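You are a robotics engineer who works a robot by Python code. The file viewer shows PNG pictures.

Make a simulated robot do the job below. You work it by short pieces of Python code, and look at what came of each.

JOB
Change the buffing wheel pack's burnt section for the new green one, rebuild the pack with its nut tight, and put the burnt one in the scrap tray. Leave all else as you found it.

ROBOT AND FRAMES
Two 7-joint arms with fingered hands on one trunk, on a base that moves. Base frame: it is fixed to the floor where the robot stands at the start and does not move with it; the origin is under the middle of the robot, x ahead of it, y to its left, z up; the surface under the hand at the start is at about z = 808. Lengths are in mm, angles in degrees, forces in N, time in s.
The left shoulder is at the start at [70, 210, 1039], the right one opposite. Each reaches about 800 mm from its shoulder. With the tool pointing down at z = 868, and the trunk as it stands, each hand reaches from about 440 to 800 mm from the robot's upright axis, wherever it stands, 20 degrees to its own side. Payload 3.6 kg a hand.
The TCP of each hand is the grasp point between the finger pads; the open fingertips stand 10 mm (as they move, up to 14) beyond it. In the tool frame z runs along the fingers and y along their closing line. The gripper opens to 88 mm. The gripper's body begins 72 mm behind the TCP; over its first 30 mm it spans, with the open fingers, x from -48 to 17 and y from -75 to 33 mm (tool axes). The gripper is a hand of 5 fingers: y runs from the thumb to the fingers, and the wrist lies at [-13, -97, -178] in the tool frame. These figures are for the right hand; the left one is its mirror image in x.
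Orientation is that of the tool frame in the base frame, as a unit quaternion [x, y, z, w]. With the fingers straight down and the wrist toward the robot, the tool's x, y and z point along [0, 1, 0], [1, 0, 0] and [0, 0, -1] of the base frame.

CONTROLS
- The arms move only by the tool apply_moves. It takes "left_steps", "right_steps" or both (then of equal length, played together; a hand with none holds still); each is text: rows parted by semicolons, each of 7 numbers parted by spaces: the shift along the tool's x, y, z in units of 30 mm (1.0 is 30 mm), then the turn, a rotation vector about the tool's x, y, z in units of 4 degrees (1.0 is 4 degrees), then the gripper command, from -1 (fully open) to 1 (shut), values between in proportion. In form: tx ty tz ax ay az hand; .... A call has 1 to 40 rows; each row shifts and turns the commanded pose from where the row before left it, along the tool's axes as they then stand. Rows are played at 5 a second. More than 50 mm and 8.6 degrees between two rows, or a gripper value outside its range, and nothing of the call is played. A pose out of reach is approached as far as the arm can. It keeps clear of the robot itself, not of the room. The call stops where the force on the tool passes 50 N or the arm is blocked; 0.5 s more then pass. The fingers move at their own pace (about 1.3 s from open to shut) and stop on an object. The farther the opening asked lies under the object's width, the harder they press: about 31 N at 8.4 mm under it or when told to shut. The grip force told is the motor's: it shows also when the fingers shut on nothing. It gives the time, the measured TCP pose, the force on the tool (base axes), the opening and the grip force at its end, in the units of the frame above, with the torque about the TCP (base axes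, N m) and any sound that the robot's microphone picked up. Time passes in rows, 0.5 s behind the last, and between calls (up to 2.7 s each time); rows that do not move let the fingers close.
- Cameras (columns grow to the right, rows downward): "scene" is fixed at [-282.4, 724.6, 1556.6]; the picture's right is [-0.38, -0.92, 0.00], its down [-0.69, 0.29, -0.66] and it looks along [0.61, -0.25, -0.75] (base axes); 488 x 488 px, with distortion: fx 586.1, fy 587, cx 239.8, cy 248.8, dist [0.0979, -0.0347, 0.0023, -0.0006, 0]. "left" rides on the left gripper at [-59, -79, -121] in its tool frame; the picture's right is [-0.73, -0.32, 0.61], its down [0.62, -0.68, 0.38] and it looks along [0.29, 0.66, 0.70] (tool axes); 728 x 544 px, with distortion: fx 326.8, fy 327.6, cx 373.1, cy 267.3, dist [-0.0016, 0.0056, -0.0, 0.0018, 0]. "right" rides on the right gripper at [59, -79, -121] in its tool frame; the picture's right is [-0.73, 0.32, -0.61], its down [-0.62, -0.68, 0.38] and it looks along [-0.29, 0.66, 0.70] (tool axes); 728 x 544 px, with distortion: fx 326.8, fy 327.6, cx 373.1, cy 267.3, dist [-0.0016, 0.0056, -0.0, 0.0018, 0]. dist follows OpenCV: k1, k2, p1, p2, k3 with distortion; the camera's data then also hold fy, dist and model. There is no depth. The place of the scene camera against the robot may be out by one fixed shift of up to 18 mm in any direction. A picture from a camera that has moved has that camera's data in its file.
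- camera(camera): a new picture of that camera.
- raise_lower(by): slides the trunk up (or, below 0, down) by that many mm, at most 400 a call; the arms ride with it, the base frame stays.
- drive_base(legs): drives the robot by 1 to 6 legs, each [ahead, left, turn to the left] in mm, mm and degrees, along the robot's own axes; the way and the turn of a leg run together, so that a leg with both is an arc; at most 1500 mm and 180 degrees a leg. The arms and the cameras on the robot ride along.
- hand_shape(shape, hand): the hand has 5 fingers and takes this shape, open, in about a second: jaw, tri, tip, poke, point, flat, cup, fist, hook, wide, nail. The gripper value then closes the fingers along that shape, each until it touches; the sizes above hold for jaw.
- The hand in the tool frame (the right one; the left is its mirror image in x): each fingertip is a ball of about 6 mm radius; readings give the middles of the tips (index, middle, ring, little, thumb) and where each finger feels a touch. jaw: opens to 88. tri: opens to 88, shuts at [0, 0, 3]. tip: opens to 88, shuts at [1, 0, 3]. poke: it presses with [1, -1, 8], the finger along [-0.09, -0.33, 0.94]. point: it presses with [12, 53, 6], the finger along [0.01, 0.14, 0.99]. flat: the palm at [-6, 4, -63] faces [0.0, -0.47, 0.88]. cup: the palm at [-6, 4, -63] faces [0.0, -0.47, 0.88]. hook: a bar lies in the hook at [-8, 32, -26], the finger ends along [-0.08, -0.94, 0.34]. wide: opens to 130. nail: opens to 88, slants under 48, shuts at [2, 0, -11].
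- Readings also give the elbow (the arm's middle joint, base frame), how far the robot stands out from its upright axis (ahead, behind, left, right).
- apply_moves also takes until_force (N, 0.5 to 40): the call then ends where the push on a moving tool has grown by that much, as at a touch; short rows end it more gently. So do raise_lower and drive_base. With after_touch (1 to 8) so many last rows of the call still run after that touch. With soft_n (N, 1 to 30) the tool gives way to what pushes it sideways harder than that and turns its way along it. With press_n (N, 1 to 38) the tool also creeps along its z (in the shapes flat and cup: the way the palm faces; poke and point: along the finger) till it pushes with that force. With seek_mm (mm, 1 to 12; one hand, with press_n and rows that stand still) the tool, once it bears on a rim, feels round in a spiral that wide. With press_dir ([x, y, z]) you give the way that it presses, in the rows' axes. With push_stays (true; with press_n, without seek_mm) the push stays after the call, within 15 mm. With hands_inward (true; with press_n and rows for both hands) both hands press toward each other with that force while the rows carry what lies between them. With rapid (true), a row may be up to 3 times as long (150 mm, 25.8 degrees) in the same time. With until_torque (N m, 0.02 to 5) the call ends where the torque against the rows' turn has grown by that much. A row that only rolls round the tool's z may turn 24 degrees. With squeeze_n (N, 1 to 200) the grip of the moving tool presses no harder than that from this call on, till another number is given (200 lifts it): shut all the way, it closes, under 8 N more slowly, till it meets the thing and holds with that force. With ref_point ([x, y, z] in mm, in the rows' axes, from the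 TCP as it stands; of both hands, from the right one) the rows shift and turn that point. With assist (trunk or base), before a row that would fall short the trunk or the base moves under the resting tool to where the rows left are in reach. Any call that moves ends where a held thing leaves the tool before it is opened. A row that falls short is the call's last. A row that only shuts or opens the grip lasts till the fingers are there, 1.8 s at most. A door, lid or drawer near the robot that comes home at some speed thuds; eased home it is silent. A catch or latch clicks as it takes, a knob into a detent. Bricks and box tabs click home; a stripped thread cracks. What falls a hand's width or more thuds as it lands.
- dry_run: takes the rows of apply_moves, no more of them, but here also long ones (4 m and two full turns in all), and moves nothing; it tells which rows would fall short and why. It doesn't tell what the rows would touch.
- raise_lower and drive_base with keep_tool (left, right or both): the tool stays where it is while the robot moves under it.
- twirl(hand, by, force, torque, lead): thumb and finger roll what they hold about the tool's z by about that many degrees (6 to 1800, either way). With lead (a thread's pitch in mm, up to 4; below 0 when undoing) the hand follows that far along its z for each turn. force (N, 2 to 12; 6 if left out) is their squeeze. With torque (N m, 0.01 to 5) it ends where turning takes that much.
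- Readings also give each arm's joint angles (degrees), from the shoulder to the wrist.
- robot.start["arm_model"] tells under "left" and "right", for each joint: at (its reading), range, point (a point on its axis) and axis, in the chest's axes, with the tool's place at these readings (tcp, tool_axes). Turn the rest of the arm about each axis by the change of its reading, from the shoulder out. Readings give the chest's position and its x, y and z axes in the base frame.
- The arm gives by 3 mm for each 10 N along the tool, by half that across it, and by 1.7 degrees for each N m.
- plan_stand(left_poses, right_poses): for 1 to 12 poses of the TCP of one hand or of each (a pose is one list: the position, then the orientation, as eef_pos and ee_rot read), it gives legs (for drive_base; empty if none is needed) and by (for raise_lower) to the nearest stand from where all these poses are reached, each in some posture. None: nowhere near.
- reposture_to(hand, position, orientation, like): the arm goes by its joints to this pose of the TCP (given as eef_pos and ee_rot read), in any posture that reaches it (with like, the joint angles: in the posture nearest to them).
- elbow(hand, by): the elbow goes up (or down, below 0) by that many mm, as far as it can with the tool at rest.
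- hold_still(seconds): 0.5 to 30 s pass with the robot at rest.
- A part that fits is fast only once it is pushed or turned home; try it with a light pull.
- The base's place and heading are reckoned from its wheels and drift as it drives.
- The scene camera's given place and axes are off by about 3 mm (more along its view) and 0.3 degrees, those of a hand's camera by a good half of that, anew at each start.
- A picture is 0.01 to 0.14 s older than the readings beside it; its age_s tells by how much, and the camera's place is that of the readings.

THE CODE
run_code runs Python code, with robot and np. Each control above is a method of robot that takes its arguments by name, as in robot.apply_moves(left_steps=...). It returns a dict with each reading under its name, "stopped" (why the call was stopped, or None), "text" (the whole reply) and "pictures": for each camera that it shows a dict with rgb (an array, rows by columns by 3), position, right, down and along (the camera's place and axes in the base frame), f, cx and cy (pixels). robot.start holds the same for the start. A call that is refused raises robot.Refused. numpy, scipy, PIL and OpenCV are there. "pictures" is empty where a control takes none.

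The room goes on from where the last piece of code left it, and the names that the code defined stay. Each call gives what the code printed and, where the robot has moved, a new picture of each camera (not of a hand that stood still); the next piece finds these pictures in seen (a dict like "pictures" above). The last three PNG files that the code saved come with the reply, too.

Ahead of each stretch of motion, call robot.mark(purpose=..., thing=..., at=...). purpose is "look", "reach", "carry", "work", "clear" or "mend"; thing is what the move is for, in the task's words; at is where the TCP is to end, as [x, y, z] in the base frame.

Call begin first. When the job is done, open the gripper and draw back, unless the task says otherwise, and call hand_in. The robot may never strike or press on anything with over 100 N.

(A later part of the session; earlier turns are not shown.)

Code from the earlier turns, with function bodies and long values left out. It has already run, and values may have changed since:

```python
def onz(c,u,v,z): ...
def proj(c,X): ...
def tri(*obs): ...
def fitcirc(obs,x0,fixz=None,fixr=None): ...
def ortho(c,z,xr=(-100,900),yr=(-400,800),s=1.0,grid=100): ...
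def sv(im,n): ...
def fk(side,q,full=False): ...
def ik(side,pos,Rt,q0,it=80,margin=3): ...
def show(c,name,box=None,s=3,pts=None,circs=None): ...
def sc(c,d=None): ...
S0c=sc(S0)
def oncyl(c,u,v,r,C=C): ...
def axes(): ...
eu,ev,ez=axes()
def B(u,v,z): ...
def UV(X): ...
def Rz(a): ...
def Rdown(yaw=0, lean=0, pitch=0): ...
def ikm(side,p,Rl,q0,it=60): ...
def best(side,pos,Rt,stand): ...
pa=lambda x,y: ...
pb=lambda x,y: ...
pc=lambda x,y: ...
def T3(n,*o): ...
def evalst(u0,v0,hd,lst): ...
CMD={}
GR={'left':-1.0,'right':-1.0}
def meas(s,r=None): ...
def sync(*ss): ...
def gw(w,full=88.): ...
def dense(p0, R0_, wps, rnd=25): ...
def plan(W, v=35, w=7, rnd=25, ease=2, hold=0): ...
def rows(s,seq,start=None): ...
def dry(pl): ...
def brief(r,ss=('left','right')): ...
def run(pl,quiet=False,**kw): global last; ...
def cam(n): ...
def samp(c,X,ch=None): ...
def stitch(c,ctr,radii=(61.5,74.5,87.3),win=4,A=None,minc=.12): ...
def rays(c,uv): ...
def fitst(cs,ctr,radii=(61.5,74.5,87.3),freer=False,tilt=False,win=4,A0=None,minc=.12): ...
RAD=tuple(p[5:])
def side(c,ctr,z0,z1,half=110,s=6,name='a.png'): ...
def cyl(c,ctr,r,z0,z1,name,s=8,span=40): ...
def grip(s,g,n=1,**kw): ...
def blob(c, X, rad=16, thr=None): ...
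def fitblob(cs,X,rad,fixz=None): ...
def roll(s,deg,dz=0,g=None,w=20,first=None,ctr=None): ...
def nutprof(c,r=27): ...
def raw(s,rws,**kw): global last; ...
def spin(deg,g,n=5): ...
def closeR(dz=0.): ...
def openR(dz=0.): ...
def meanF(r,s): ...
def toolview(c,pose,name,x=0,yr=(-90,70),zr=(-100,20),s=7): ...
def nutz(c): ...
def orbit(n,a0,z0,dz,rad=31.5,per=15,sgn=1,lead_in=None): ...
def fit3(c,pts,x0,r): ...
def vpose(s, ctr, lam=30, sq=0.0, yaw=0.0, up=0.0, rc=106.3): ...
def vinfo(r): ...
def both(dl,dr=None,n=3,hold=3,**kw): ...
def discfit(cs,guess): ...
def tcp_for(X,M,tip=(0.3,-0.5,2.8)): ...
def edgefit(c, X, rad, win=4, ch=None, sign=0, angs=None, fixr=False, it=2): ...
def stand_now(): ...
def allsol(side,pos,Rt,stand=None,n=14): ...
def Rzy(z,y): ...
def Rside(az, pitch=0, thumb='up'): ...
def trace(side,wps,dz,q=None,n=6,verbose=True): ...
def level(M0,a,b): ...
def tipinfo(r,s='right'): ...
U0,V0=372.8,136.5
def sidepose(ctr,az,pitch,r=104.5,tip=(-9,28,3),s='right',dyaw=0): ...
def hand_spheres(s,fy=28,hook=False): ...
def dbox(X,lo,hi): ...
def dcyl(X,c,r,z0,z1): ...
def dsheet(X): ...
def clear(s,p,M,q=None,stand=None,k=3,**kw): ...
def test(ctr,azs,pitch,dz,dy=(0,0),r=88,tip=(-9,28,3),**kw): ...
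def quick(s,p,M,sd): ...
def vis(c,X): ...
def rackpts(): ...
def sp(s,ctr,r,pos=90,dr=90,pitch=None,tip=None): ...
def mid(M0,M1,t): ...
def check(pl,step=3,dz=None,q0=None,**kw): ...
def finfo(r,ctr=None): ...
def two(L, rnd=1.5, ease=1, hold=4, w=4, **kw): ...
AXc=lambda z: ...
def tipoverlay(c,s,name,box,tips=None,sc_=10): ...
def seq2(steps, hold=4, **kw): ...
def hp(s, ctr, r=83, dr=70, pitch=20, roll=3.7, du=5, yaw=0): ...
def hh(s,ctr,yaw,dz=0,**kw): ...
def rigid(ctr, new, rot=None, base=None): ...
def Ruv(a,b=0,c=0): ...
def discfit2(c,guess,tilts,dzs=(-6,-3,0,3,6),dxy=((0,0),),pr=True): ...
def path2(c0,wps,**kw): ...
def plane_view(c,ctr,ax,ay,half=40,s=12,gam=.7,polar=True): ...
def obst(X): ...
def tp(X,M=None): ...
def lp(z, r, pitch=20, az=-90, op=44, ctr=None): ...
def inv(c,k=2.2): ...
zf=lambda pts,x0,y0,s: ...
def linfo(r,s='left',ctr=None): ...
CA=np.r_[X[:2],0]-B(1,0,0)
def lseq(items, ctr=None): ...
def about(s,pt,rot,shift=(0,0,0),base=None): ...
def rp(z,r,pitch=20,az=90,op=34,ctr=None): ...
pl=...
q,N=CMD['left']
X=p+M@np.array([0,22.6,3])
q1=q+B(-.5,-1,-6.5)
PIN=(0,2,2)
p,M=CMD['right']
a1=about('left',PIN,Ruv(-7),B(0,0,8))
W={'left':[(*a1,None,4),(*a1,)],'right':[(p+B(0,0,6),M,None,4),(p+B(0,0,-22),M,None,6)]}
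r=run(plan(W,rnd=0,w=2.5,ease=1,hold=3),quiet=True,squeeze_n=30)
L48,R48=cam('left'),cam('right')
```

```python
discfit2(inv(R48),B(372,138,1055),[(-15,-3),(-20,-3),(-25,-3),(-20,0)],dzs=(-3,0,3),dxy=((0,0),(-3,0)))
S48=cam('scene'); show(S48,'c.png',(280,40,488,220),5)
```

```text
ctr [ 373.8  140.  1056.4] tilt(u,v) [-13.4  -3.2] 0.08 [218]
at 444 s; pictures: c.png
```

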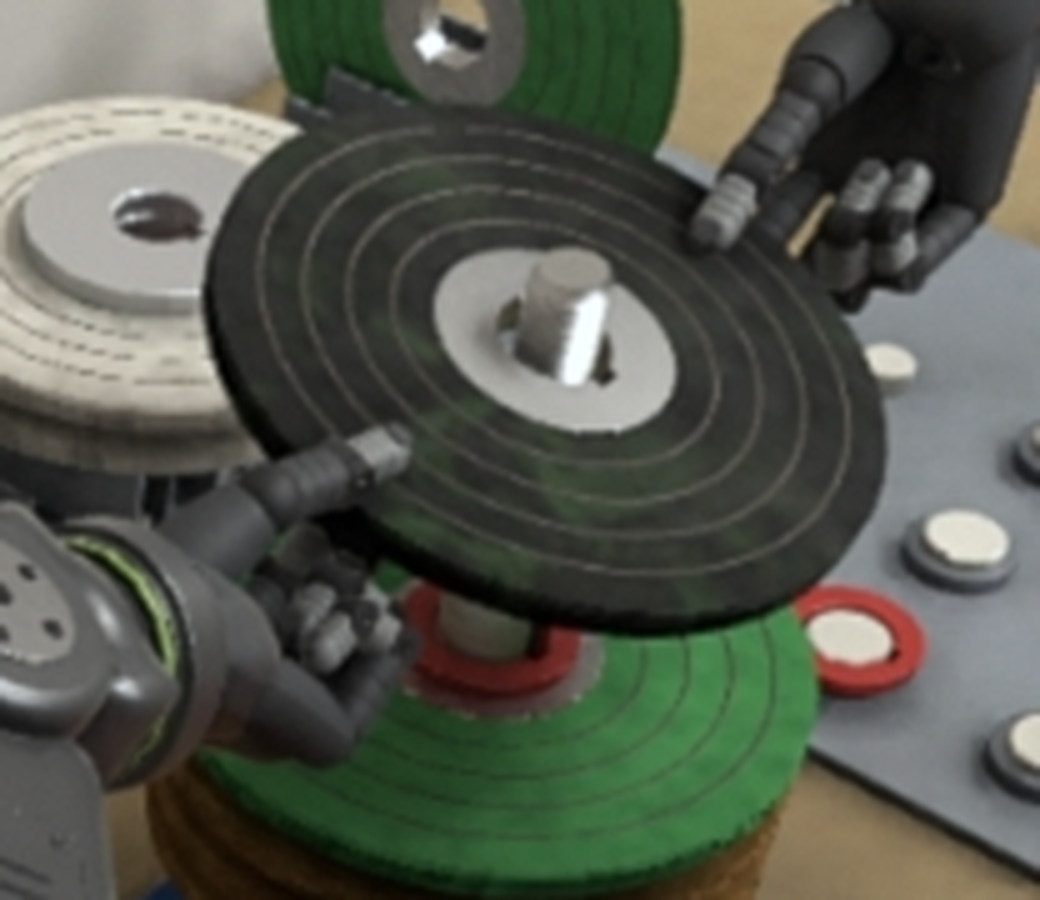

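```python
p,M=CMD['right']
a1=about('left',PIN,Ruv(0,9),B(-1,-1,0))
W={'left':[(*a1,None,4),(*a1,),(*a1,)],'right':[(p+B(0,-3,10),M,None,4),(p+B(0,-20,16),M,gw(44),8),(p+B(0,-55,16),M,None,14)]}
r=run(plan(W,rnd=2,w=3,ease=1,hold=2),quiet=True,squeeze_n=21); linfo(r,'left'); linfo(r,'right')
L48,R48=cam('left'),cam('right')
discfit2(inv(R48),B(374,138,1060),[(0,0),(0,4),(-5,0),(-5,4),(5,0),(0,-4)],dzs=(-6,-3,0,3,6))
```

```text
left err [1.4 2.8 1. ] F [-0.4 -0.6 -1.9] T [0.16, -0.04, 0.01] w 12.3 gf 21.1 q [59.5, 62.8, -69.6, 108.8, 138.8, -52.4, 114.4]
   r [ 77.7  77.7 140.  146.1  85.2] z [1043.2 1046.  1049.2 1052.  1065. ] tool [[-8.0, 14.0, 2.9], [6.9, 13.7, 3.5], [21.2, -2.8, -55.1], [29.6, -5.4, -59.1], [-1.9, -8.3, 0.9]]
   touch [(76.9, 1046.4), (76.9, 1049.1), None, None, (84.4, 1059.9)]
   t 446.2 None []
right err [ 1.1 -0.3  2.3] F [ 0.2 -0.6 -0.2] T [0.04, -0.03, -0.06] w 43.6 gf 0.0 q [74.8, 62.3, -71.0, 115.3, -73.4, 71.8, -40.4]
   r [143.2 142.5 179.3 184.7 125.2] z [1026.9 1026.4 1074.9 1077.  1079.9] tool [[8.3, 27.8, 3.1], [-7.0, 28.0, 3.9], [-21.2, -5.6, -46.1], [-29.8, -6.2, -50.8], [0.2, -28.1, 1.8]]
   t 446.2 None []
no fit
at 446 s; pictures: scene, right, left
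```

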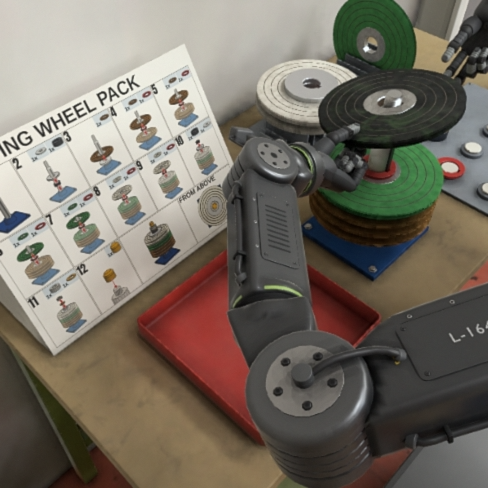

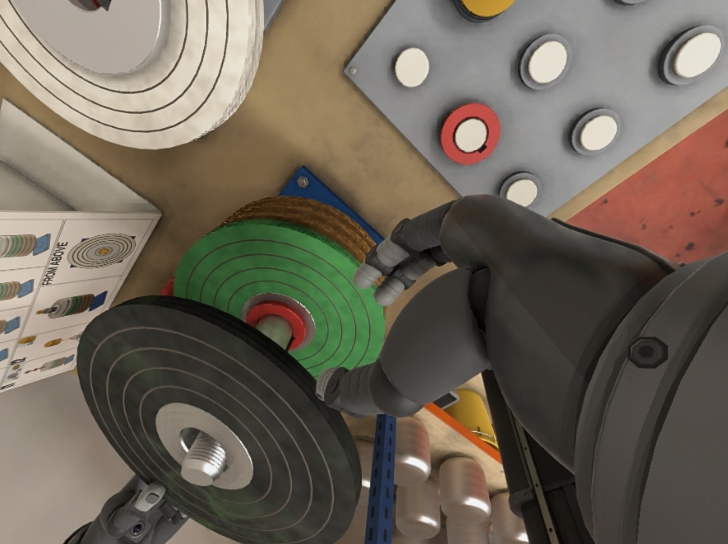

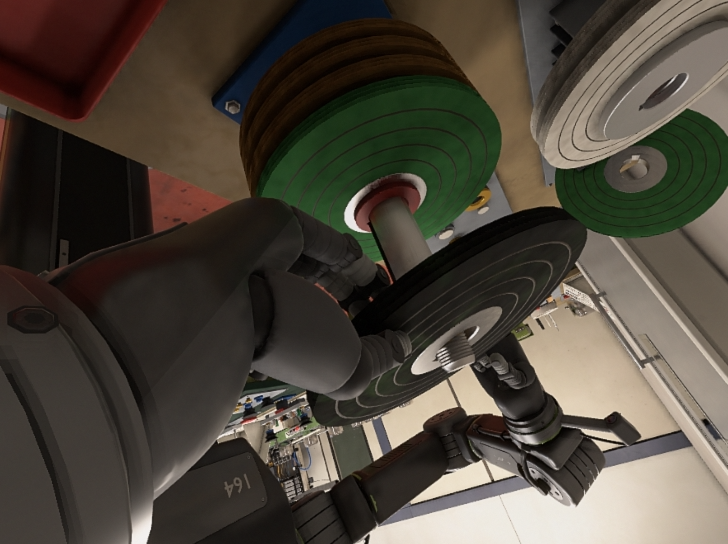

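```python
X,A=discfit2(inv(R48),B(374,138,1065),[(12,3),(12,0),(12,6),(9,3),(15,3)],dzs=(-3,0,3))
p,M=meas('left'); print('in tool: top centre',M.T@(X-p),'normal',M.T@A[:,2])
show(S0c if False else cam('scene'),'a.png',(100,200,420,470),3.6,pts=np.array([B(u,v,832) for u in (227,486) for v in (292,549)]+[B(u,v,806) for u in (235,478) for v in (300,541)]))
```

```text
ctr [ 378.5  139.4 1062.5] tilt(u,v) [12.8  3.1] 0.09 [234]
in tool: top centre [-6.2 14.7 80.9] normal [-0.1 -1.   0.2]
at 446 s; pictures: a.png
```

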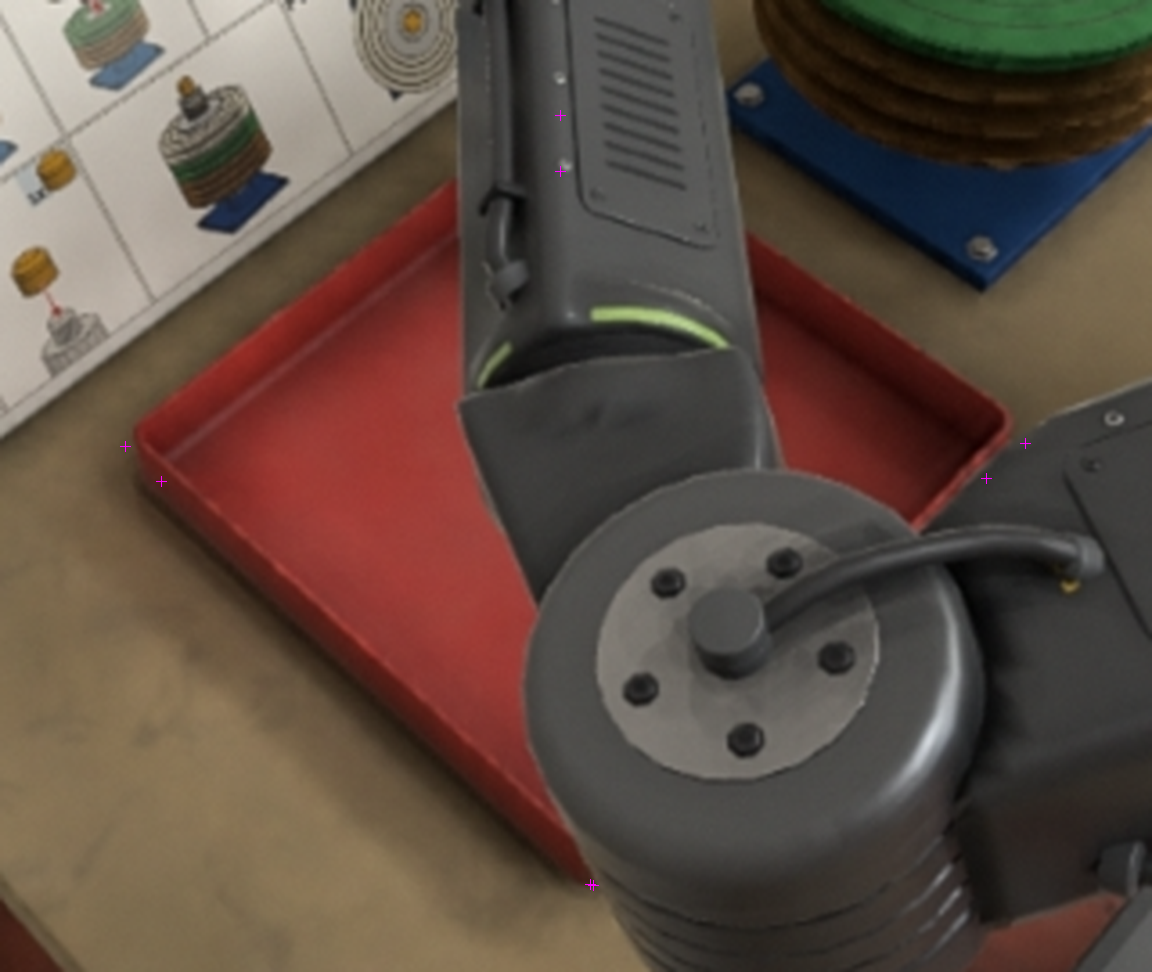

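```python
GC0=B(633,-210.5,908.5)
def gpose(phi,phid,case,r=77,ctr=None):
    ctr=GC0 if ctr is None else ctr
    z=-B(np.cos(np.radians(phid)),0,np.sin(np.radians(phid))); M=Rzy(z,ev if case==2 else -ev)
    return ctr+r*B(np.cos(np.radians(phi)),0,np.sin(np.radians(phi)))-M@np.array([0,0,2.]),M
sd=stand_now(); print(sd)
for case in (2,1):
    for ph in (90,105,120):
        p,M=gpose(ph,ph,case); print(case,ph,allsol('right',p,M,n=8)[:3],'| up',allsol('right',p+[0,0,80],M,n=8)[:2])
for az in (90,100,110,120):
    p,M=sidepose(AXc(1095),az,-12,r=77,s='right',tip=(0,6,2)); print('R',az,allsol('right',p,M,n=8)[:2])
for az in (-75,-90,-110,-120):
    p,M=sidepose(AXc(1050),az,-12,r=77,s='left',tip=(0,6,2)); print('L',az,allsol('left',p,M,n=8)[:3])
```

```text
(np.float64(-79.12851931245838), np.float64(125.82005973380359), np.float64(164.5999999999999), 0)
2 90 [] | up []
2 105 [] | up []
2 120 [(23, [90, 44, -108, 45, -31, 58, 61]), (20, [83, 45, -91, 45, 133, -61, -114])] | up [(19, [102, 44, -115, 47, -30, 62, 67]), (16, [95, 46, -99, 47, 137, -65, -109])]
1 90 [] | up []
1 105 [(7, [101, 21, -132, 49, 83, -74, 126]), (7, [101, 21, -134, 49, -96, 73, -54])] | up [(3, [111, 20, -137, 50, 91, -77, 121]), (3, [111, 20, -137, 50, -89, 77, -59])]
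1 120 [(10, [104, 32, -131, 75, 63, -71, 154]), (10, [104, 32, -132, 75, -117, 70, -26])] | up [(7, [115, 32, -134, 77, 70, -73, 148]), (2, [61, -20, 35, 77, 114, 77, -114])]
R 90 [(30, [88, 62, -96, 113, -35, 42, -70]), (30, [65, 61, -68, 113, 130, -49, 122])]
R 100 [(28, [95, 55, -105, 101, -22, 53, -85]), (20, [72, 55, -74, 101, 139, -61, 110])]
R 110 [(15, [101, 45, -115, 88, -12, 65, -97]), (10, [81, 48, -84, 88, 148, -71, 98])]
R 120 [(2, [103, 34, -122, 74, -5, 79, -107]), (0, [114, 25, -146, 74, -164, -80, 59])]
L -75 [(17, [64, 72, -80, 127, 120, -27, 130]), (17, [64, 72, -80, 127, -60, 27, -50])]
L -90 [(33, [81, 64, -96, 110, -33, 43, -80]), (30, [56, 62, -65, 110, 131, -51, 113])]
L -110 [(14, [96, 47, -116, 85, -13, 67, -103])]
L -120 [(0, [91, 38, -109, 71, 163, -81, 75])]
at 446 s; pictures: none, as the robot has not moved
```

```python
sync(); PACKTOP=950
p,M=CMD['left']; DC=M.T@(X-A[:,2]*6-p); DN=M.T@A[:,2]     # disc mid centre and normal in the left tool
e1=np.array([DC[0],DC[1]-2,DC[2]-2.]); e1-=DN*(e1@DN); e1/=np.linalg.norm(e1); DF=np.c_[e1,np.cross(DN,e1),DN]
def dpose(ctr,az,tilt,DC=DC,DF=DF):
    # hand pose with the disc centre at ctr, the hand at azimuth az, the far edge down by tilt
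    n=B(np.cos(np.radians(az)),np.sin(np.radians(az)),0); t=np.radians(tilt); a=n*np.cos(t)-ez*np.sin(t); nn=n*np.sin(t)+ez*np.cos(t)
    Mw=np.c_[a,np.cross(nn,a),nn]@DF.T; return np.array(ctr)-Mw@DC,Mw
def disc_clear(p,M,DC,DN,k=3):
    c=p+M@DC; n=M@DN; a=np.cross(n,[.3,.5,.8]); a/=np.linalg.norm(a); b=np.cross(n,a); o={}
    for rr in (100,70,40):
      for t in np.linspace(0,2*np.pi,24,endpoint=False):
        for kx,d in obst(UV(c+rr*(a*np.cos(t)+b*np.sin(t)))).items(): o[kx]=min(o.get(kx,1e9),d-7)
    return [(kx,int(d)) for kx,d in sorted(o.items(),key=lambda t:t[1])[:k]]
a0=np.degrees(np.arctan2(*UV(M@e1)[[1,0]])); print('az',a0)
TF=B(368,409,0); AZT=-52; nT=B(np.cos(np.radians(AZT)),np.sin(np.radians(AZT)),0); far=TF+100*nT
def trayctr(tilt,zlow): t=np.radians(tilt); return far-100*np.cos(t)*nT+[0,0,zlow+6+100*np.sin(t)]
WL=[(*dpose(B(374.5,138.5,1066),a0,-1),None,5),(*dpose(B(374.5,139,1105),a0,0),None,10),(*dpose(B(370,250,1100),-80,4),None,30),(*dpose(B(362,400,985),-60,14),None,32),(*dpose(trayctr(20,845),AZT,20),None,28),(*dpose(trayctr(20,818),AZT,20),None,12)]
pg,Mg=gpose(120,120,2,r=140); p,M=CMD['right']; Mm=Rside(-5,42)[0]
WR=[(p+B(0,-8,0),M,gw(40)),(p+B(10,-30,5),mid(M,Mm,.15)),(B(440,-120,1075),mid(M,Mm,.8)),(B(520,-200,1070),mid(Mm,Mg,.55)),(pg+B(-10,0,18),mid(Mm,Mg,.97)),(pg,Mg,None,12)]
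pl=plan({'left':WL,'right':WR},v=35,w=6.5,rnd=18,ease=2); print(len(pl['left']))
if len(pl['left'])<=40: d=dry(pl)
check(pl,step=4,fy=20)
for w in pl['left'][3::3]: print(disc_clear(w[0],w[1],DC,DN))
```

```text
az -85.47790712817937
37
{'left': 37, 'right': 37} every row is in reach
left fingertips at the last pose, as now bent (base frame): [[123.0, 560.0, 876.0], [115.0, 548.0, 876.0], [61.0, 566.0, 900.0], [53.0, 561.0, 902.0], [120.0, 554.0, 898.0]]
right fingertips at the last pose, as now bent (base frame): [[583.0, 48.0, 1023.0], [596.0, 54.0, 1030.0], [597.0, 18.0, 1080.0], [602.0, 19.0, 1089.0], [612.0, -1.0, 1028.0]]
l [ 368  221 1072] (28, [54, 64, -61, 113, 130, -50, 112]) [('spindle', 'thumb', 65), ('pack', 'mid', 79), ('tray', 'knuckle', 193)]
l [ 367  231 1107] (28, [60, 67, -62, 114, 132, -52, 115]) [('spindle', 'thumb', 86), ('pack', 'mid', 117), ('tray', 'knuckle', 230)]
l [ 363  266 1109] (26, [58, 72, -58, 115, 134, -55, 114]) [('spindle', 'thumb', 118), ('pack', 'mid', 129), ('tray', 'mid', 235)]
l [ 358  311 1109] (22, [53, 79, -53, 114, 137, -58, 110]) [('pack', 'mid', 154), ('spindle', 'thumb', 160), ('tray', 'mid', 239)]
l [ 348  363 1086] (22, [13, 86, -17, 114, 138, -58, 106]) [('pack', 'little', 173), ('spindle', 'thumb', 206), ('tray', 'knuckle', 228)]
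l [ 334  420 1044] (23, [89, 97, -102, 113, 139, -53, 100]) [('tray', 'knuckle', 186), ('pack', 'little', 202), ('bench', 'mid', 205)]
l [ 323  467 1001] (27, [86, 101, -105, 112, 136, -49, 99]) [('tray', 'mid', 143), ('bench', 'mid', 164), ('pack', 'thumb', 234)]
l [324 465 935] (29, [74, 97, -105, 112, 133, -35, 99]) [('tray', 'knuckle', 84), ('bench', 'mid', 100), ('pack', 'thumb', 220)]
l [325 464 894] (26, [66, 93, -105, 109, 137, -28, 93]) [('tray', 'knuckle', 46), ('bench', 'mid', 60), ('pack', 'thumb', 219)]
l [325 464 890] (25, [66, 93, -105, 109, 138, -28, 92]) [('tray', 'knuckle', 42), ('bench', 'mid', 56), ('pack', 'thumb', 219)]
r [ 373   -9 1055] (24, [111, 62, -114, 114, -59, 57, -50]) [('pack', 'little', 107), ('spindle', 'thumb', 113), ('stack', 'mid', 175)]
r [ 387  -36 1060] (23, [113, 65, -115, 116, -64, 58, -34]) [('pack', 'little', 124), ('spindle', 'thumb', 141), ('stack', 'mid', 183)]
r [ 406  -66 1066] (21, [118, 66, -117, 119, -75, 60, -1]) [('pack', 'little', 138), ('spindle', 'little', 174), ('stack', 'thumb', 187)]
r [ 430 -104 1072] (17, [126, 61, -124, 116, -79, 64, 26]) [('pack', 'little', 159), ('green', 'thumb', 181), ('stack', 'thumb', 188)]
r [ 459 -139 1074] (15, [127, 56, -126, 105, -73, 65, 41]) [('green', 'thumb', 142), ('stack', 'little', 183), ('pack', 'little', 185)]
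r [ 492 -172 1072] (16, [122, 55, -125, 90, -61, 65, 49]) [('green', 'thumb', 106), ('stack', 'little', 179), ('rack', 'thumb', 217)]
r [ 519 -197 1069] (15, [116, 53, -121, 77, -51, 65, 60]) [('green', 'thumb', 85), ('stack', 'little', 184), ('rack', 'thumb', 203)]
r [ 545 -208 1054] (18, [106, 54, -114, 67, -42, 59, 69]) [('green', 'thumb', 59), ('wall', 'little', 172), ('rack', 'thumb', 179)]
r [ 561 -210 1034] (23, [100, 53, -110, 63, -38, 56, 71]) [('green', 'thumb', 35), ('wall', 'little', 153), ('rack', 'thumb', 156)]
r [ 562 -210 1031] (25, [100, 53, -110, 62, -38, 56, 71]) [('green', 'thumb', 32), ('wall', 'little', 152), ('rack', 'thumb', 153)]
[('spindle', 14), ('pack', 110), ('stack', 155)]
[('spindle', 19), ('pack', 140), ('stack', 181)]
[('spindle', 17), ('pack', 145), ('stack', 190)]
[('spindle', 13), ('pack', 141), ('sheet', 190)]
[('spindle', 9), ('pack', 138), ('sheet', 188)]
[('spindle', 10), ('pack', 119), ('sheet', 181)]
[('spindle', 56), ('pack', 77), ('sheet', 166)]
[('pack', 45), ('spindle', 104), ('sheet', 152)]
[('pack', 59), ('tray', 113), ('sheet', 136)]
[('tray', 55), ('pack', 62), ('bench', 82)]
[('tray', 17), ('bench', 39), ('pack', 64)]
[('tray', 5), ('bench', 15), ('pack', 64)]
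at 446 s; pictures: scene
```

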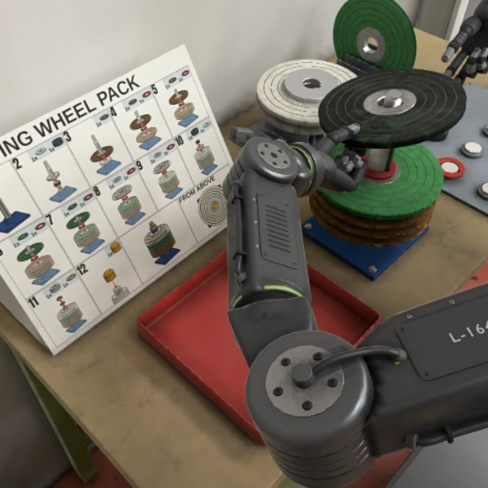

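```python
WL=[(*dpose(B(374.5,138.5,1068),a0,-1),None,6),(*dpose(B(374.5,139,1120),a0,-1),None,13),(*dpose(B(369,280,1115),-78,0),None,32),(*dpose(B(362,400,990),-60,14),None,34),(*dpose(trayctr(20,850),AZT,20),None,30),(*dpose(trayctr(20,824),AZT,20),None,13)]
pl=plan({'left':WL,'right':WR},v=35,w=6.8,rnd=18,ease=2); print(len(pl['left']),min(disc_clear(w[0],w[1],DC,DN)[0][1] for w in pl['left'][8:-3]))
robot.mark(purpose="carry",thing="burnt section",at=pl['left'][-1][0].round().tolist())
if len(pl['left'])<=40 and 'every row' in dry(pl)['text']:
    r=run(pl,quiet=True); linfo(r,'left'); brief(r,['right'])
    L49,R49,S49=cam('left'),cam('right'),cam('scene')
    p,M=meas('left'); n_=UV(M@DN); ft=discfit2(inv(L49),p+M@DC+M@DN*6,[tuple(np.degrees(np.arcsin(n_[:2]))+d_) for d_ in ((0,0),(3,-3),(-3,3),(3,3),(-3,-3))],dzs=(-4,0,4)); print(UV(p+M@DC+M@DN*6),np.degrees(np.arcsin(n_[:2])))
```

```text
36 23
{'left': 36, 'right': 36} every row is in reach
left fingertips at the last pose, as now bent (base frame): [[123.0, 560.0, 882.0], [115.0, 548.0, 882.0], [61.0, 566.0, 906.0], [53.0, 561.0, 908.0], [120.0, 554.0, 904.0]]
right fingertips at the last pose, as now bent (base frame): [[583.0, 49.0, 1024.0], [596.0, 54.0, 1030.0], [597.0, 18.0, 1081.0], [603.0, 19.0, 1089.0], [612.0, -1.0, 1029.0]]
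left err [ 0.6 -1.2  0.1] F [ 0.1 -0.3 -1.9] T [0.12, 0.11, 0.0] w 11.6 gf 21.0 q [44.4, 93.9, -82.6, 110.3, 139.0, -27.4, 92.8]
   r [331.4 325.1 371.9 372.8 327.9] z [881.9 881.6 905.7 908.6 903.1] tool [[-8.0, 13.9, 3.4], [6.9, 13.7, 3.5], [21.2, -2.8, -55.1], [29.6, -5.4, -59.1], [-1.9, -7.4, 1.0]]
   touch [(330.1, 885.2), (323.0, 884.0), None, None, (327.8, 899.4)]
   t 453.9 None []
right uvz [ 563.  -210.3 1030.1] err [ 1.   0.2 -1.4] [-0.2  0.1  0.1] F [-0.2 -0.3 -0.5] T [-0.03, -0.01, -0.05] w 39.2 gf 0.0 q [94.4, 54.7, -99.6, 62.4, -45.4, 58.6, 74.2] elb [ 188.7 -315.7 1211.3]
t 453.9 chest [ -78.4  127.3 1200. ] stopped None ['left_touch: [[-6.7, 10.5, 3.7], [5.9, 11.0, 5.8], -, -, [-1.2, -3.7, 1.4]]', "left joints allow a turn about the tool's z of: [20.0, -70.0]", "right joints allow a turn about the tool's z of: [50.0, -40.0]", 'stops so far: 1']
ctr [371.1 400.6 873.6] tilt(u,v) [ 10.4 -16.6] 0.11 [135]
[373.5 401.3 870.2] [ 12.2 -15.4]
at 454 s; pictures: scene, right, left
```

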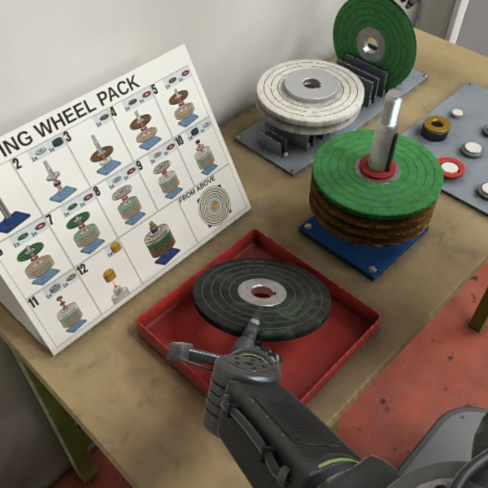

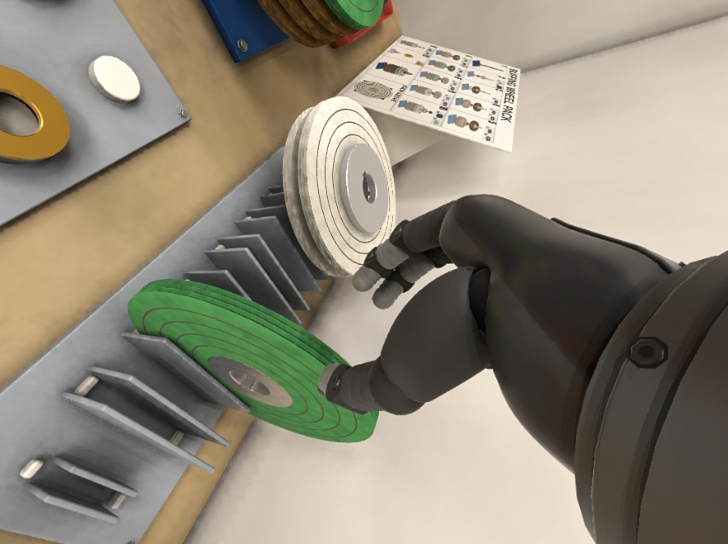

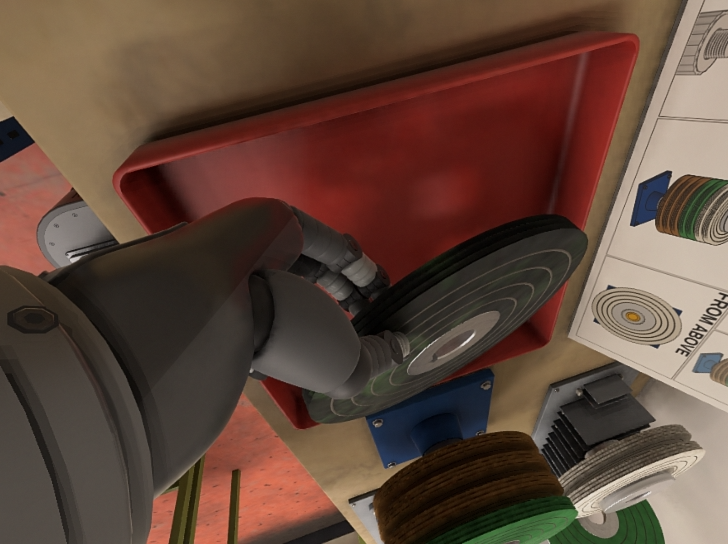

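```python
for uv_ in ((634,35),(114,178),(300,430),(549,345)): print(UV(onz(L49,*uv_,832)))
sync('left'); p,M=CMD['left']; Xd,Ad=ft
def lt(r,z,pitch,op,ctr): return (*sidepose(np.r_[ctr[:2],z],AZT,pitch,r=r,s='left',tip=(0,op/2+6,3)),gw(op))
TFc=B(364,408,0)
tip=p+M@np.array([0,13.5,3.4]); print(UV(tip),np.linalg.norm((tip-TFc)[:2]))
sq=[lt(r_,z,pt,op,TFc) for r_,z,pt,op in ((71,858,9,13),(72,852,11,17),(75,844,16,22),(79,834,22,26),(83,826,27,28),(86,820,31,30),(89,818,33,30),(97,818,34,30),(107,820,35,30),(114,830,35,30),(120,850,35,30))]
for w in sq: print(UV(w[0]).round(),clear('left',w[0],w[1],fy=20))
d=dry({'left':sq})
```

```text
[487.5 545.7 832. ]
[231.3 540.8 832. ]
[234.2 280.9 832. ]
[497.2 279.8 832. ]
[326.6 462.2 882.1] 65.81572023259558
[320. 465. 871.] [('tray', 'knuckle', 25), ('bench', 'mid', 38), ('pack', 'thumb', 221)]
[320. 465. 867.] [('tray', 'knuckle', 24), ('bench', 'mid', 36), ('pack', 'thumb', 220)]
[319. 466. 861.] [('tray', 'knuckle', 24), ('bench', 'mid', 33), ('pack', 'thumb', 220)]
[318. 467. 853.] [('tray', 'knuckle', 23), ('bench', 'mid', 28), ('pack', 'thumb', 219)]
[317. 468. 845.] [('tray', 'knuckle', 22), ('bench', 'mid', 24), ('pack', 'thumb', 220)]
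[316. 469. 840.] [('bench', 'little', 21), ('tray', 'knuckle', 21), ('pack', 'thumb', 220)]
[315. 471. 837.] [('bench', 'little', 19), ('tray', 'knuckle', 21), ('sheet', 'thumb', 221)]
[310. 477. 837.] [('bench', 'little', 19), ('tray', 'knuckle', 19), ('sheet', 'thumb', 225)]
[304. 485. 839.] [('tray', 'mid', 17), ('bench', 'little', 22), ('sheet', 'thumb', 231)]
[300. 490. 849.] [('tray', 'mid', 15), ('bench', 'little', 32), ('sheet', 'thumb', 238)]
[296. 495. 869.] [('tray', 'mid', 27), ('bench', 'little', 52), ('sheet', 'thumb', 247)]
{'left': 11} every row is in reach
left fingertips at the last pose, as now bent (base frame): [[77.0, 580.0, 856.0], [70.0, 568.0, 856.0], [30.0, 574.0, 903.0], [24.0, 567.0, 907.0], [83.0, 570.0, 874.0]]
at 454 s; pictures: scene
```

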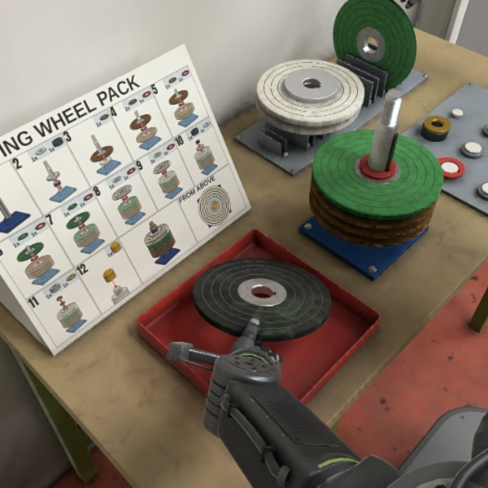

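```python
robot.mark(purpose="carry",thing="burnt section",at=sq[6][0].round().tolist())
pre=[(p+B(-1,1.3,-5),M,1.0),(p+B(-2.2,2.8,-13),M,1.0),(p+B(-3,4,-20),M,1.0),(p+B(-3,4,-23),M,1.0)]
sq2=[lt(r_,z,pt,op,TFc) for r_,z,pt,op in ((71,858,9,15),(72,852,12,19),(75,844,16,23),(79,835,21,26),(82,828,26,28),(85,822,30,30),(88,818.5,33,30),(93,817.5,34,30),(99,817.5,34,30),(105,818,35,30),(111,822,35,30),(116,834,35,30),(120,856,35,30),(122,880,35,30),(122,895,35,30))]
r=run({'left':pre+sq2},quiet=True); linfo(r,'left')
L50=cam('left'); discfit2(inv(L50),B(366,406,818),[(0,0)],dzs=(-2,0,2),dxy=((0,0),(4,-4),(-4,4),(4,4),(-4,-4)));
```

```text
left err [-2.2 -0.6 -0.8] F [-0.4  0.5  0.4] T [0.0, -0.02, 0.02] w 32.6 gf 0.1 q [45.5, 99.7, -71.8, 122.3, 91.5, -48.6, 148.1]
   r [380.4 373.  390.8 391.3 354.2] z [890.9 892.8 944.5 948.  930.5] tool [[-7.1, 24.5, 3.8], [8.4, 22.3, 3.5], [21.5, -5.8, -46.5], [30.7, -6.5, -51.7], [0.5, -22.5, 1.8]]
   t 458.3 None []
no fit
at 458 s; pictures: scene, left
```

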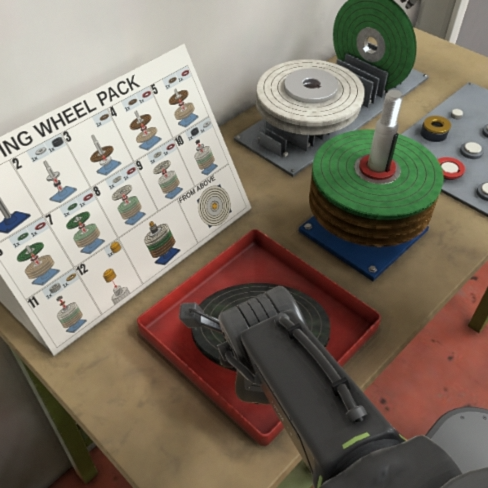

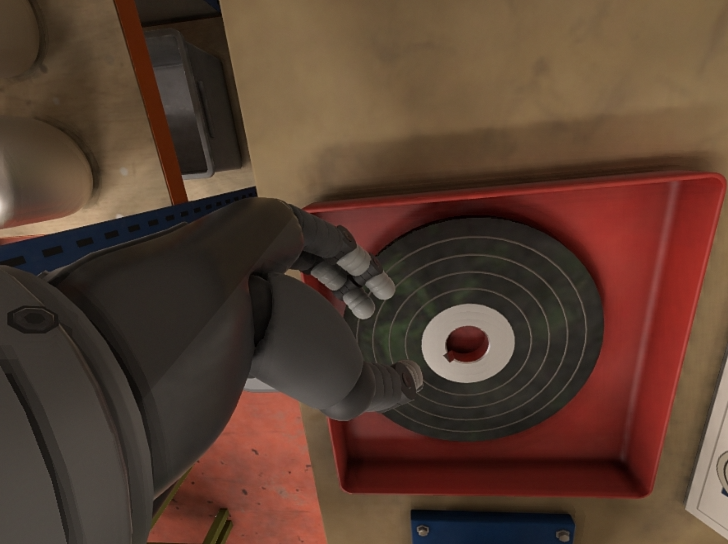

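```python
R50=cam('right'); sync()
def gim(c): g=c['rgb'][...,1]; return {**c,'rgb':np.repeat(g[...,None],3,-1)}
Ag2=np.c_[eu,ez,np.cross(eu,ez)]
for g0 in (B(633,-216.5,908.5),B(631,-214,907)):
    q,e,n,A=fitst([gim(R50)],g0,RAD,tilt=True,A0=Ag2); print(UV(q[:3]),UV(A[:,2]).round(3),round(e,2),n)
show(R50,'a.png',(110,260,400,460),4,pts=np.array([q[:3]+100*(A[:,0]*np.cos(t)+A[:,1]*np.sin(t)) for t in np.radians(np.arange(0,360,10))]))
```

```text
[ 631.5 -217.9  906.1] [ 0. -1. -0.] 0.09 [109]
[ 629.  -215.1  907.6] [-0. -1. -0.] 0.33 [42]
at 458 s; pictures: a.png
```

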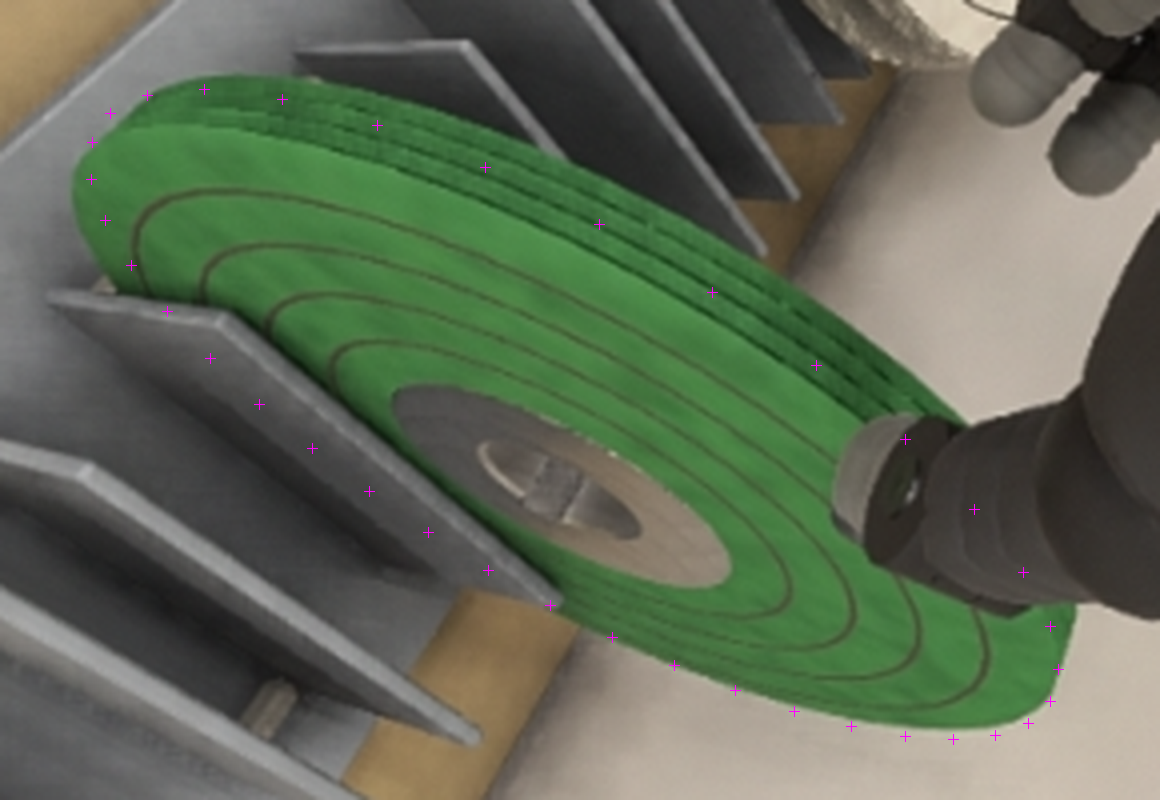

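```python
q,e,n,A=fitst([gim(R50)],B(633,-216.5,908.5),RAD,tilt=True,A0=Ag2); print(np.degrees(UV(A[:,2])[[0,2]]).round(2).tolist())
GC0=B(632,-211.3,907); pg,Mg=gpose(120,120,2,r=76); pg=pg+B(0,-1.5,0); pg1=gpose(120,120,2,r=108)[0]+B(0,-1,0)
def lq(az,z,r,pitch=-12,op=12,ctr=None,s='left'):
    # pinch pose: disc mid-plane at height z, pads at radius r
    c=np.r_[(CA if ctr is None else ctr)[:2],z]; return sidepose(c,az,pitch,r=r,s=s,tip=(0,2.5,2.5))
q,N=CMD['left']; pw,Mw=lq(-105,1056,150)
W={'right':[(pg1,Mg,None,6),(pg1+(pg-pg1)*.6,Mg,None,6),(pg,Mg,None,5)],
   'left':[(q+B(20,-30,60),mid(N,Mw,.3),gw(44)),(pw+B(-10,40,-10),mid(N,Mw,.9)),(pw,Mw,None,20)]}
pl=plan(W,v=35,w=7.5,rnd=20); d=dry(pl); check({'left':pl['left']},fy=28)
robot.mark(purpose="reach",thing="new green section",at=pg.round().tolist())
if 'every row' in d['text']:
    r=run(pl); r=grip('right',1.0,squeeze_n=21); tipinfo(r)
```

```text
[0.24, -0.01]
{'right': 16, 'left': 16} every row is in reach
left fingertips at the last pose, as now bent (base frame): [[277.0, 418.0, 1037.0], [262.0, 417.0, 1038.0], [241.0, 469.0, 1056.0], [230.0, 473.0, 1055.0], [268.0, 428.0, 1081.0]]
right fingertips at the last pose, as now bent (base frame): [[613.0, 57.0, 968.0], [625.0, 62.0, 975.0], [626.0, 28.0, 1025.0], [632.0, 29.0, 1035.0], [640.0, 11.0, 973.0]]
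l [300 485 935] (23, [5, 107, -36, 119, 114, -39, 130]) [('tray', 'mid', 82), ('bench', 'mid', 109), ('pack', 'thumb', 234)]
l [316 461 974] (27, [6, 103, -30, 114, 127, -49, 114]) [('tray', 'mid', 120), ('bench', 'mid', 142), ('pack', 'thumb', 216)]
l [ 357  397 1010] (16, [96, 82, -110, 103, 136, -64, 103]) [('bench', 'mid', 168), ('tray', 'mid', 169), ('pack', 'thumb', 171)]
l [ 396  335 1043] (6, [82, 65, -95, 86, 150, -75, 87]) [('pack', 'little', 125), ('sheet', 'cam', 164), ('tray', 'mid', 175)]
l [ 411  291 1057] (4, [79, 58, -89, 83, 151, -76, 87]) [('pack', 'mid', 97), ('spindle', 'thumb', 140), ('sheet', 'cam', 146)]
l [ 412  286 1058] (4, [79, 57, -89, 82, 151, -76, 86]) [('pack', 'mid', 94), ('spindle', 'thumb', 135), ('sheet', 'cam', 144)]
right uvz [ 591.7 -213.3  974.1] err [-1.3 -0.5 -0.4] [-0.  -0.1  0.2] F [-0.1  0.5  0.4] T [0.0, 0.0, -0.03] w 39.2 gf 0.1 q [85.8, 46.1, -96.6, 46.6, -41.2, 59.5, 64.1] elb [ 222.1 -284.5 1180.2]
left uvz [ 413.8  287.6 1058.3] err [1.6 1.4 0.4] [-0.1  0.1 -0. ] F [ 0.  -1.  -0.7] T [0.02, 0.01, 0.0] w 43.2 gf 0.1 q [66.6, 55.2, -69.9, 82.4, 141.9, -80.5, 93.0] elb [ 169.9  572.7 1132.6]
t 462.5 chest [ -79.1  126.4 1199.7] stopped None ["left joints allow a turn about the tool's z of: [150.0, 0.0]", "right joints allow a turn about the tool's z of: [250.0, -20.0]", 'stops so far: 1']
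right uvz [ 591.  -212.1  975.1] err [-2.   0.7  0.6] [ 0.1 -0.1  0.1] F [0.6 1.9 0.1] T [0.04, 0.0, -0.06] w 6.2 gf 21.4 q [85.8, 46.1, -96.6, 46.6, -41.2, 59.4, 64.2] elb [ 221.2 -284.9 1178.8]
t 464.7 chest [ -79.   126.7 1199.7] stopped None ['left_mean force: [-0.09, 0.03, 0.09]', 'right_mean force: [0.09, 0.1, -0.01]', 'right_touch: [[12.3, 3.8, 2.8], [-9.1, 2.8, 3.0], -, -, [0.8, -11.1, 1.8]]', "right joints allow a turn about the tool's z of: [250.0, -20.0]", 'stops so far: 1']
tips [[12.0, 6.1, 2.1], [-9.6, 7.0, 2.9], [-21.4, -6.4, -50.8], [1.4, -13.6, 1.7]] touch [[12.3, 3.8, 2.8], [-9.1, 2.8, 3.0], None, None, [0.8, -11.1, 1.8]]
 uvz [[581.7, -206.0, 967.3], [600.8, -205.1, 977.4], [584.1, -218.6, 1029.8], [590.7, -225.7, 972.9]]
at 465 s; pictures: scene, right, left
```

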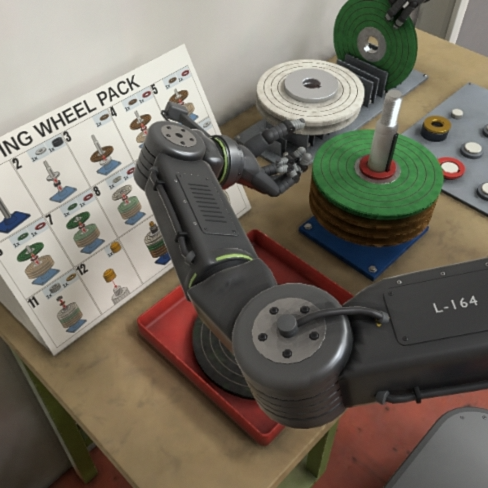

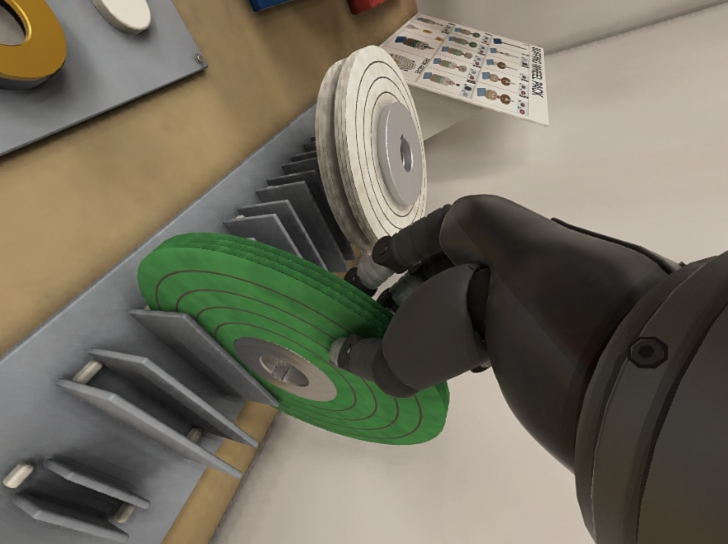

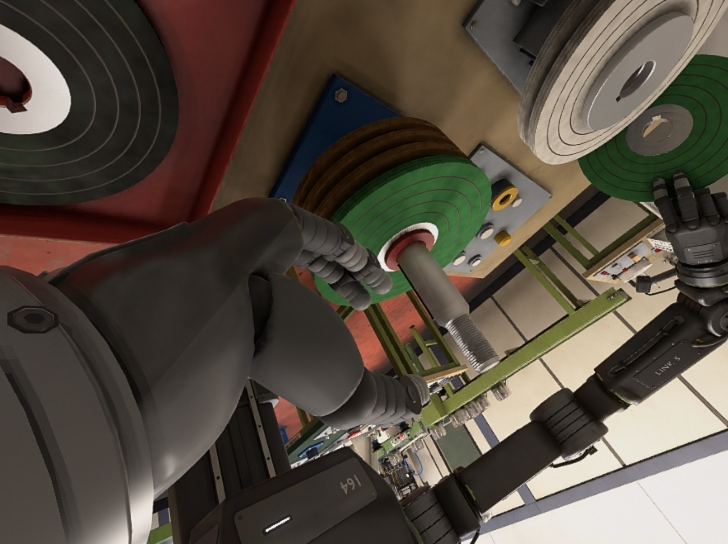

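```python
sync('right'); p,M=CMD['right']
robot.mark(purpose="carry",thing="new green section",at=lq(105,1056,76,s='right')[0].round().tolist())
r=run(plan({'right':[(p+B(0,.8,25),M,None,6),(p+B(-12,.8,85),M,None,14)]},rnd=8,ease=1),until_force=10); tipinfo(r)
R51=cam('right'); p,M=meas('right')
q,e,n,A=fitst([gim(R51)],p+M@[0,-10.5,79],RAD,tilt=True,A0=Ag2); print(UV(q[:3]),np.degrees(UV(A[:,2])[[0,2]]).round(2).tolist(),round(e,2),n,'in tool',M.T@(q[:3]-p))
GREENIN=False; sync('right')
def gk(ctr,Mk,droop): 
    d=np.radians(droop); dc=np.array([0,-3.9+76.5*np.sin(d),2+76.5*np.cos(d)]); return np.array(ctr)-Mk@dc,Mk
KR=[(*gk(B(575,-195,1030),mid(M,Rside(-5,42)[0],.45),3),None,25),(*gk(B(510,-100,1095),Rside(10,24)[0],9),None,28),(*gk(B(425,30,1132),Rside(62,-6)[0],12),None,28),(*gk(B(373,138,1128),Rside(103,-12)[0],12),None,22)]
pl=plan({'right':KR},w=6,rnd=35,ease=3); d=dry(pl); check(pl,step=4,fy=12)
for w in pl['right'][1::3]:
    g=w[1].T@(-ez); dr_=12*g[1]; dd=np.radians(dr_); print('twist',round(.146*g[0],3),disc_clear(w[0],w[1],np.array([0,-3.9+76.5*np.sin(dd),2+76.5*np.cos(dd)]),np.array([0,-np.cos(dd),np.sin(dd)])))
```

```text
right uvz [ 579.8 -214.3 1059.3] err [ 0.8 -3.  -0.8] [0.2 0.2 0. ] F [-0.6  0.2 -2.1] T [0.04, 0.08, 0.01] w 5.2 gf 21.4 q [96.1, 50.8, -97.5, 54.9, -45.4, 63.8, 74.0] elb [ 205.7 -301.  1219. ]
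t 468.9 chest [ -78.8  126.1 1199.7] stopped None ['right_touch: [[4.0, 3.3, 2.4], [-6.0, 5.2, 4.9], -, -, [-3.3, -10.0, 1.5]]', "right joints allow a turn about the tool's z of: [50.0, -20.0]", 'stops so far: 1']
tips [[4.1, 6.4, 2.9], [-5.9, 7.8, 4.3], [-20.3, -3.9, -54.3], [-3.9, -13.9, 2.0]] touch [[4.0, 3.3, 2.4], [-6.0, 5.2, 4.9], None, None, [-3.3, -10.0, 1.5]]
 uvz [[577.6, -207.8, 1054.8], [587.0, -206.4, 1058.5], [570.3, -218.5, 1116.5], [584.2, -228.2, 1059.4]]
[ 618.3 -222.3  991.4] [3.32, 0.56] 0.4 [49] in tool [ 0.3 -8.4 78. ]
{'right': 38} every row is in reach
right fingertips at the last pose, as now bent (base frame): [[336.0, 218.0, 1118.0], [327.0, 214.0, 1116.0], [350.0, 156.0, 1115.0], [344.0, 147.0, 1116.0], [332.0, 210.0, 1137.0]]
r [ 561 -205 1072] (17, [109, 49, -117, 60, -39, 64, 64]) [('wall', 'little', 157), ('rack', 'thumb', 195), ('stack', 'thumb', 196)]
r [ 525 -184 1093] (14, [119, 50, -123, 75, -49, 67, 60]) [('wall', 'little', 203), ('stack', 'little', 204), ('rack', 'thumb', 224)]
r [ 499 -162 1107] (16, [126, 54, -124, 92, -64, 64, 56]) [('stack', 'little', 208), ('wall', 'thumb', 230), ('pack', 'mid', 245)]
r [ 468 -134 1122] (16, [131, 58, -124, 109, -80, 64, 53]) [('stack', 'little', 218), ('spindle', 'knuckle', 220), ('pack', 'little', 222)]
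r [ 442 -108 1132] (17, [131, 63, -121, 122, -93, 63, 46]) [('spindle', 'little', 200), ('pack', 'little', 205), ('stack', 'little', 228)]
r [ 418  -77 1135] (15, [116, 76, -106, 129, -92, 52, 24]) [('spindle', 'little', 177), ('pack', 'little', 193), ('stack', 'mid', 238)]
r [ 398  -47 1135] (14, [94, 81, -89, 128, -75, 40, -12]) [('spindle', 'little', 158), ('pack', 'little', 182), ('stack', 'mid', 232)]
r [ 389   -2 1131] (20, [94, 73, -94, 118, -44, 42, -53]) [('spindle', 'little', 127), ('pack', 'mid', 161), ('stack', 'mid', 217)]
r [ 390   52 1125] (27, [100, 56, -106, 102, -22, 54, -81]) [('spindle', 'thumb', 84), ('pack', 'knuckle', 141), ('stack', 'knuckle', 191)]
r [ 390   62 1124] (24, [101, 52, -109, 98, -18, 57, -86]) [('spindle', 'thumb', 76), ('pack', 'knuckle', 136), ('stack', 'knuckle', 186)]
twist 0.074 [('rack', 18), ('wall', 24), ('bench', 86)]
twist 0.073 [('rack', 36), ('wall', 46), ('bench', 103)]
twist 0.063 [('rack', 59), ('wall', 81), ('stack', 91)]
twist 0.056 [('stack', 81), ('rack', 82), ('wall', 100)]
twist 0.041 [('stack', 80), ('rack', 109), ('wall', 121)]
twist 0.02 [('stack', 91), ('wall', 136), ('rack', 137)]
twist 0.002 [('stack', 103), ('wall', 145), ('spindle', 146)]
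twist 0.008 [('spindle', 98), ('stack', 125), ('pack', 137)]
twist 0.008 [('spindle', 58), ('pack', 142), ('stack', 152)]
twist 0.001 [('spindle', 39), ('pack', 160), ('stack', 185)]
twist 0.001 [('spindle', 41), ('pack', 167), ('stack', 200)]
twist 0.001 [('spindle', 42), ('pack', 170), ('stack', 206)]
twist 0.0 [('spindle', 47), ('pack', 170), ('stack', 209)]
at 469 s; pictures: scene, right
```

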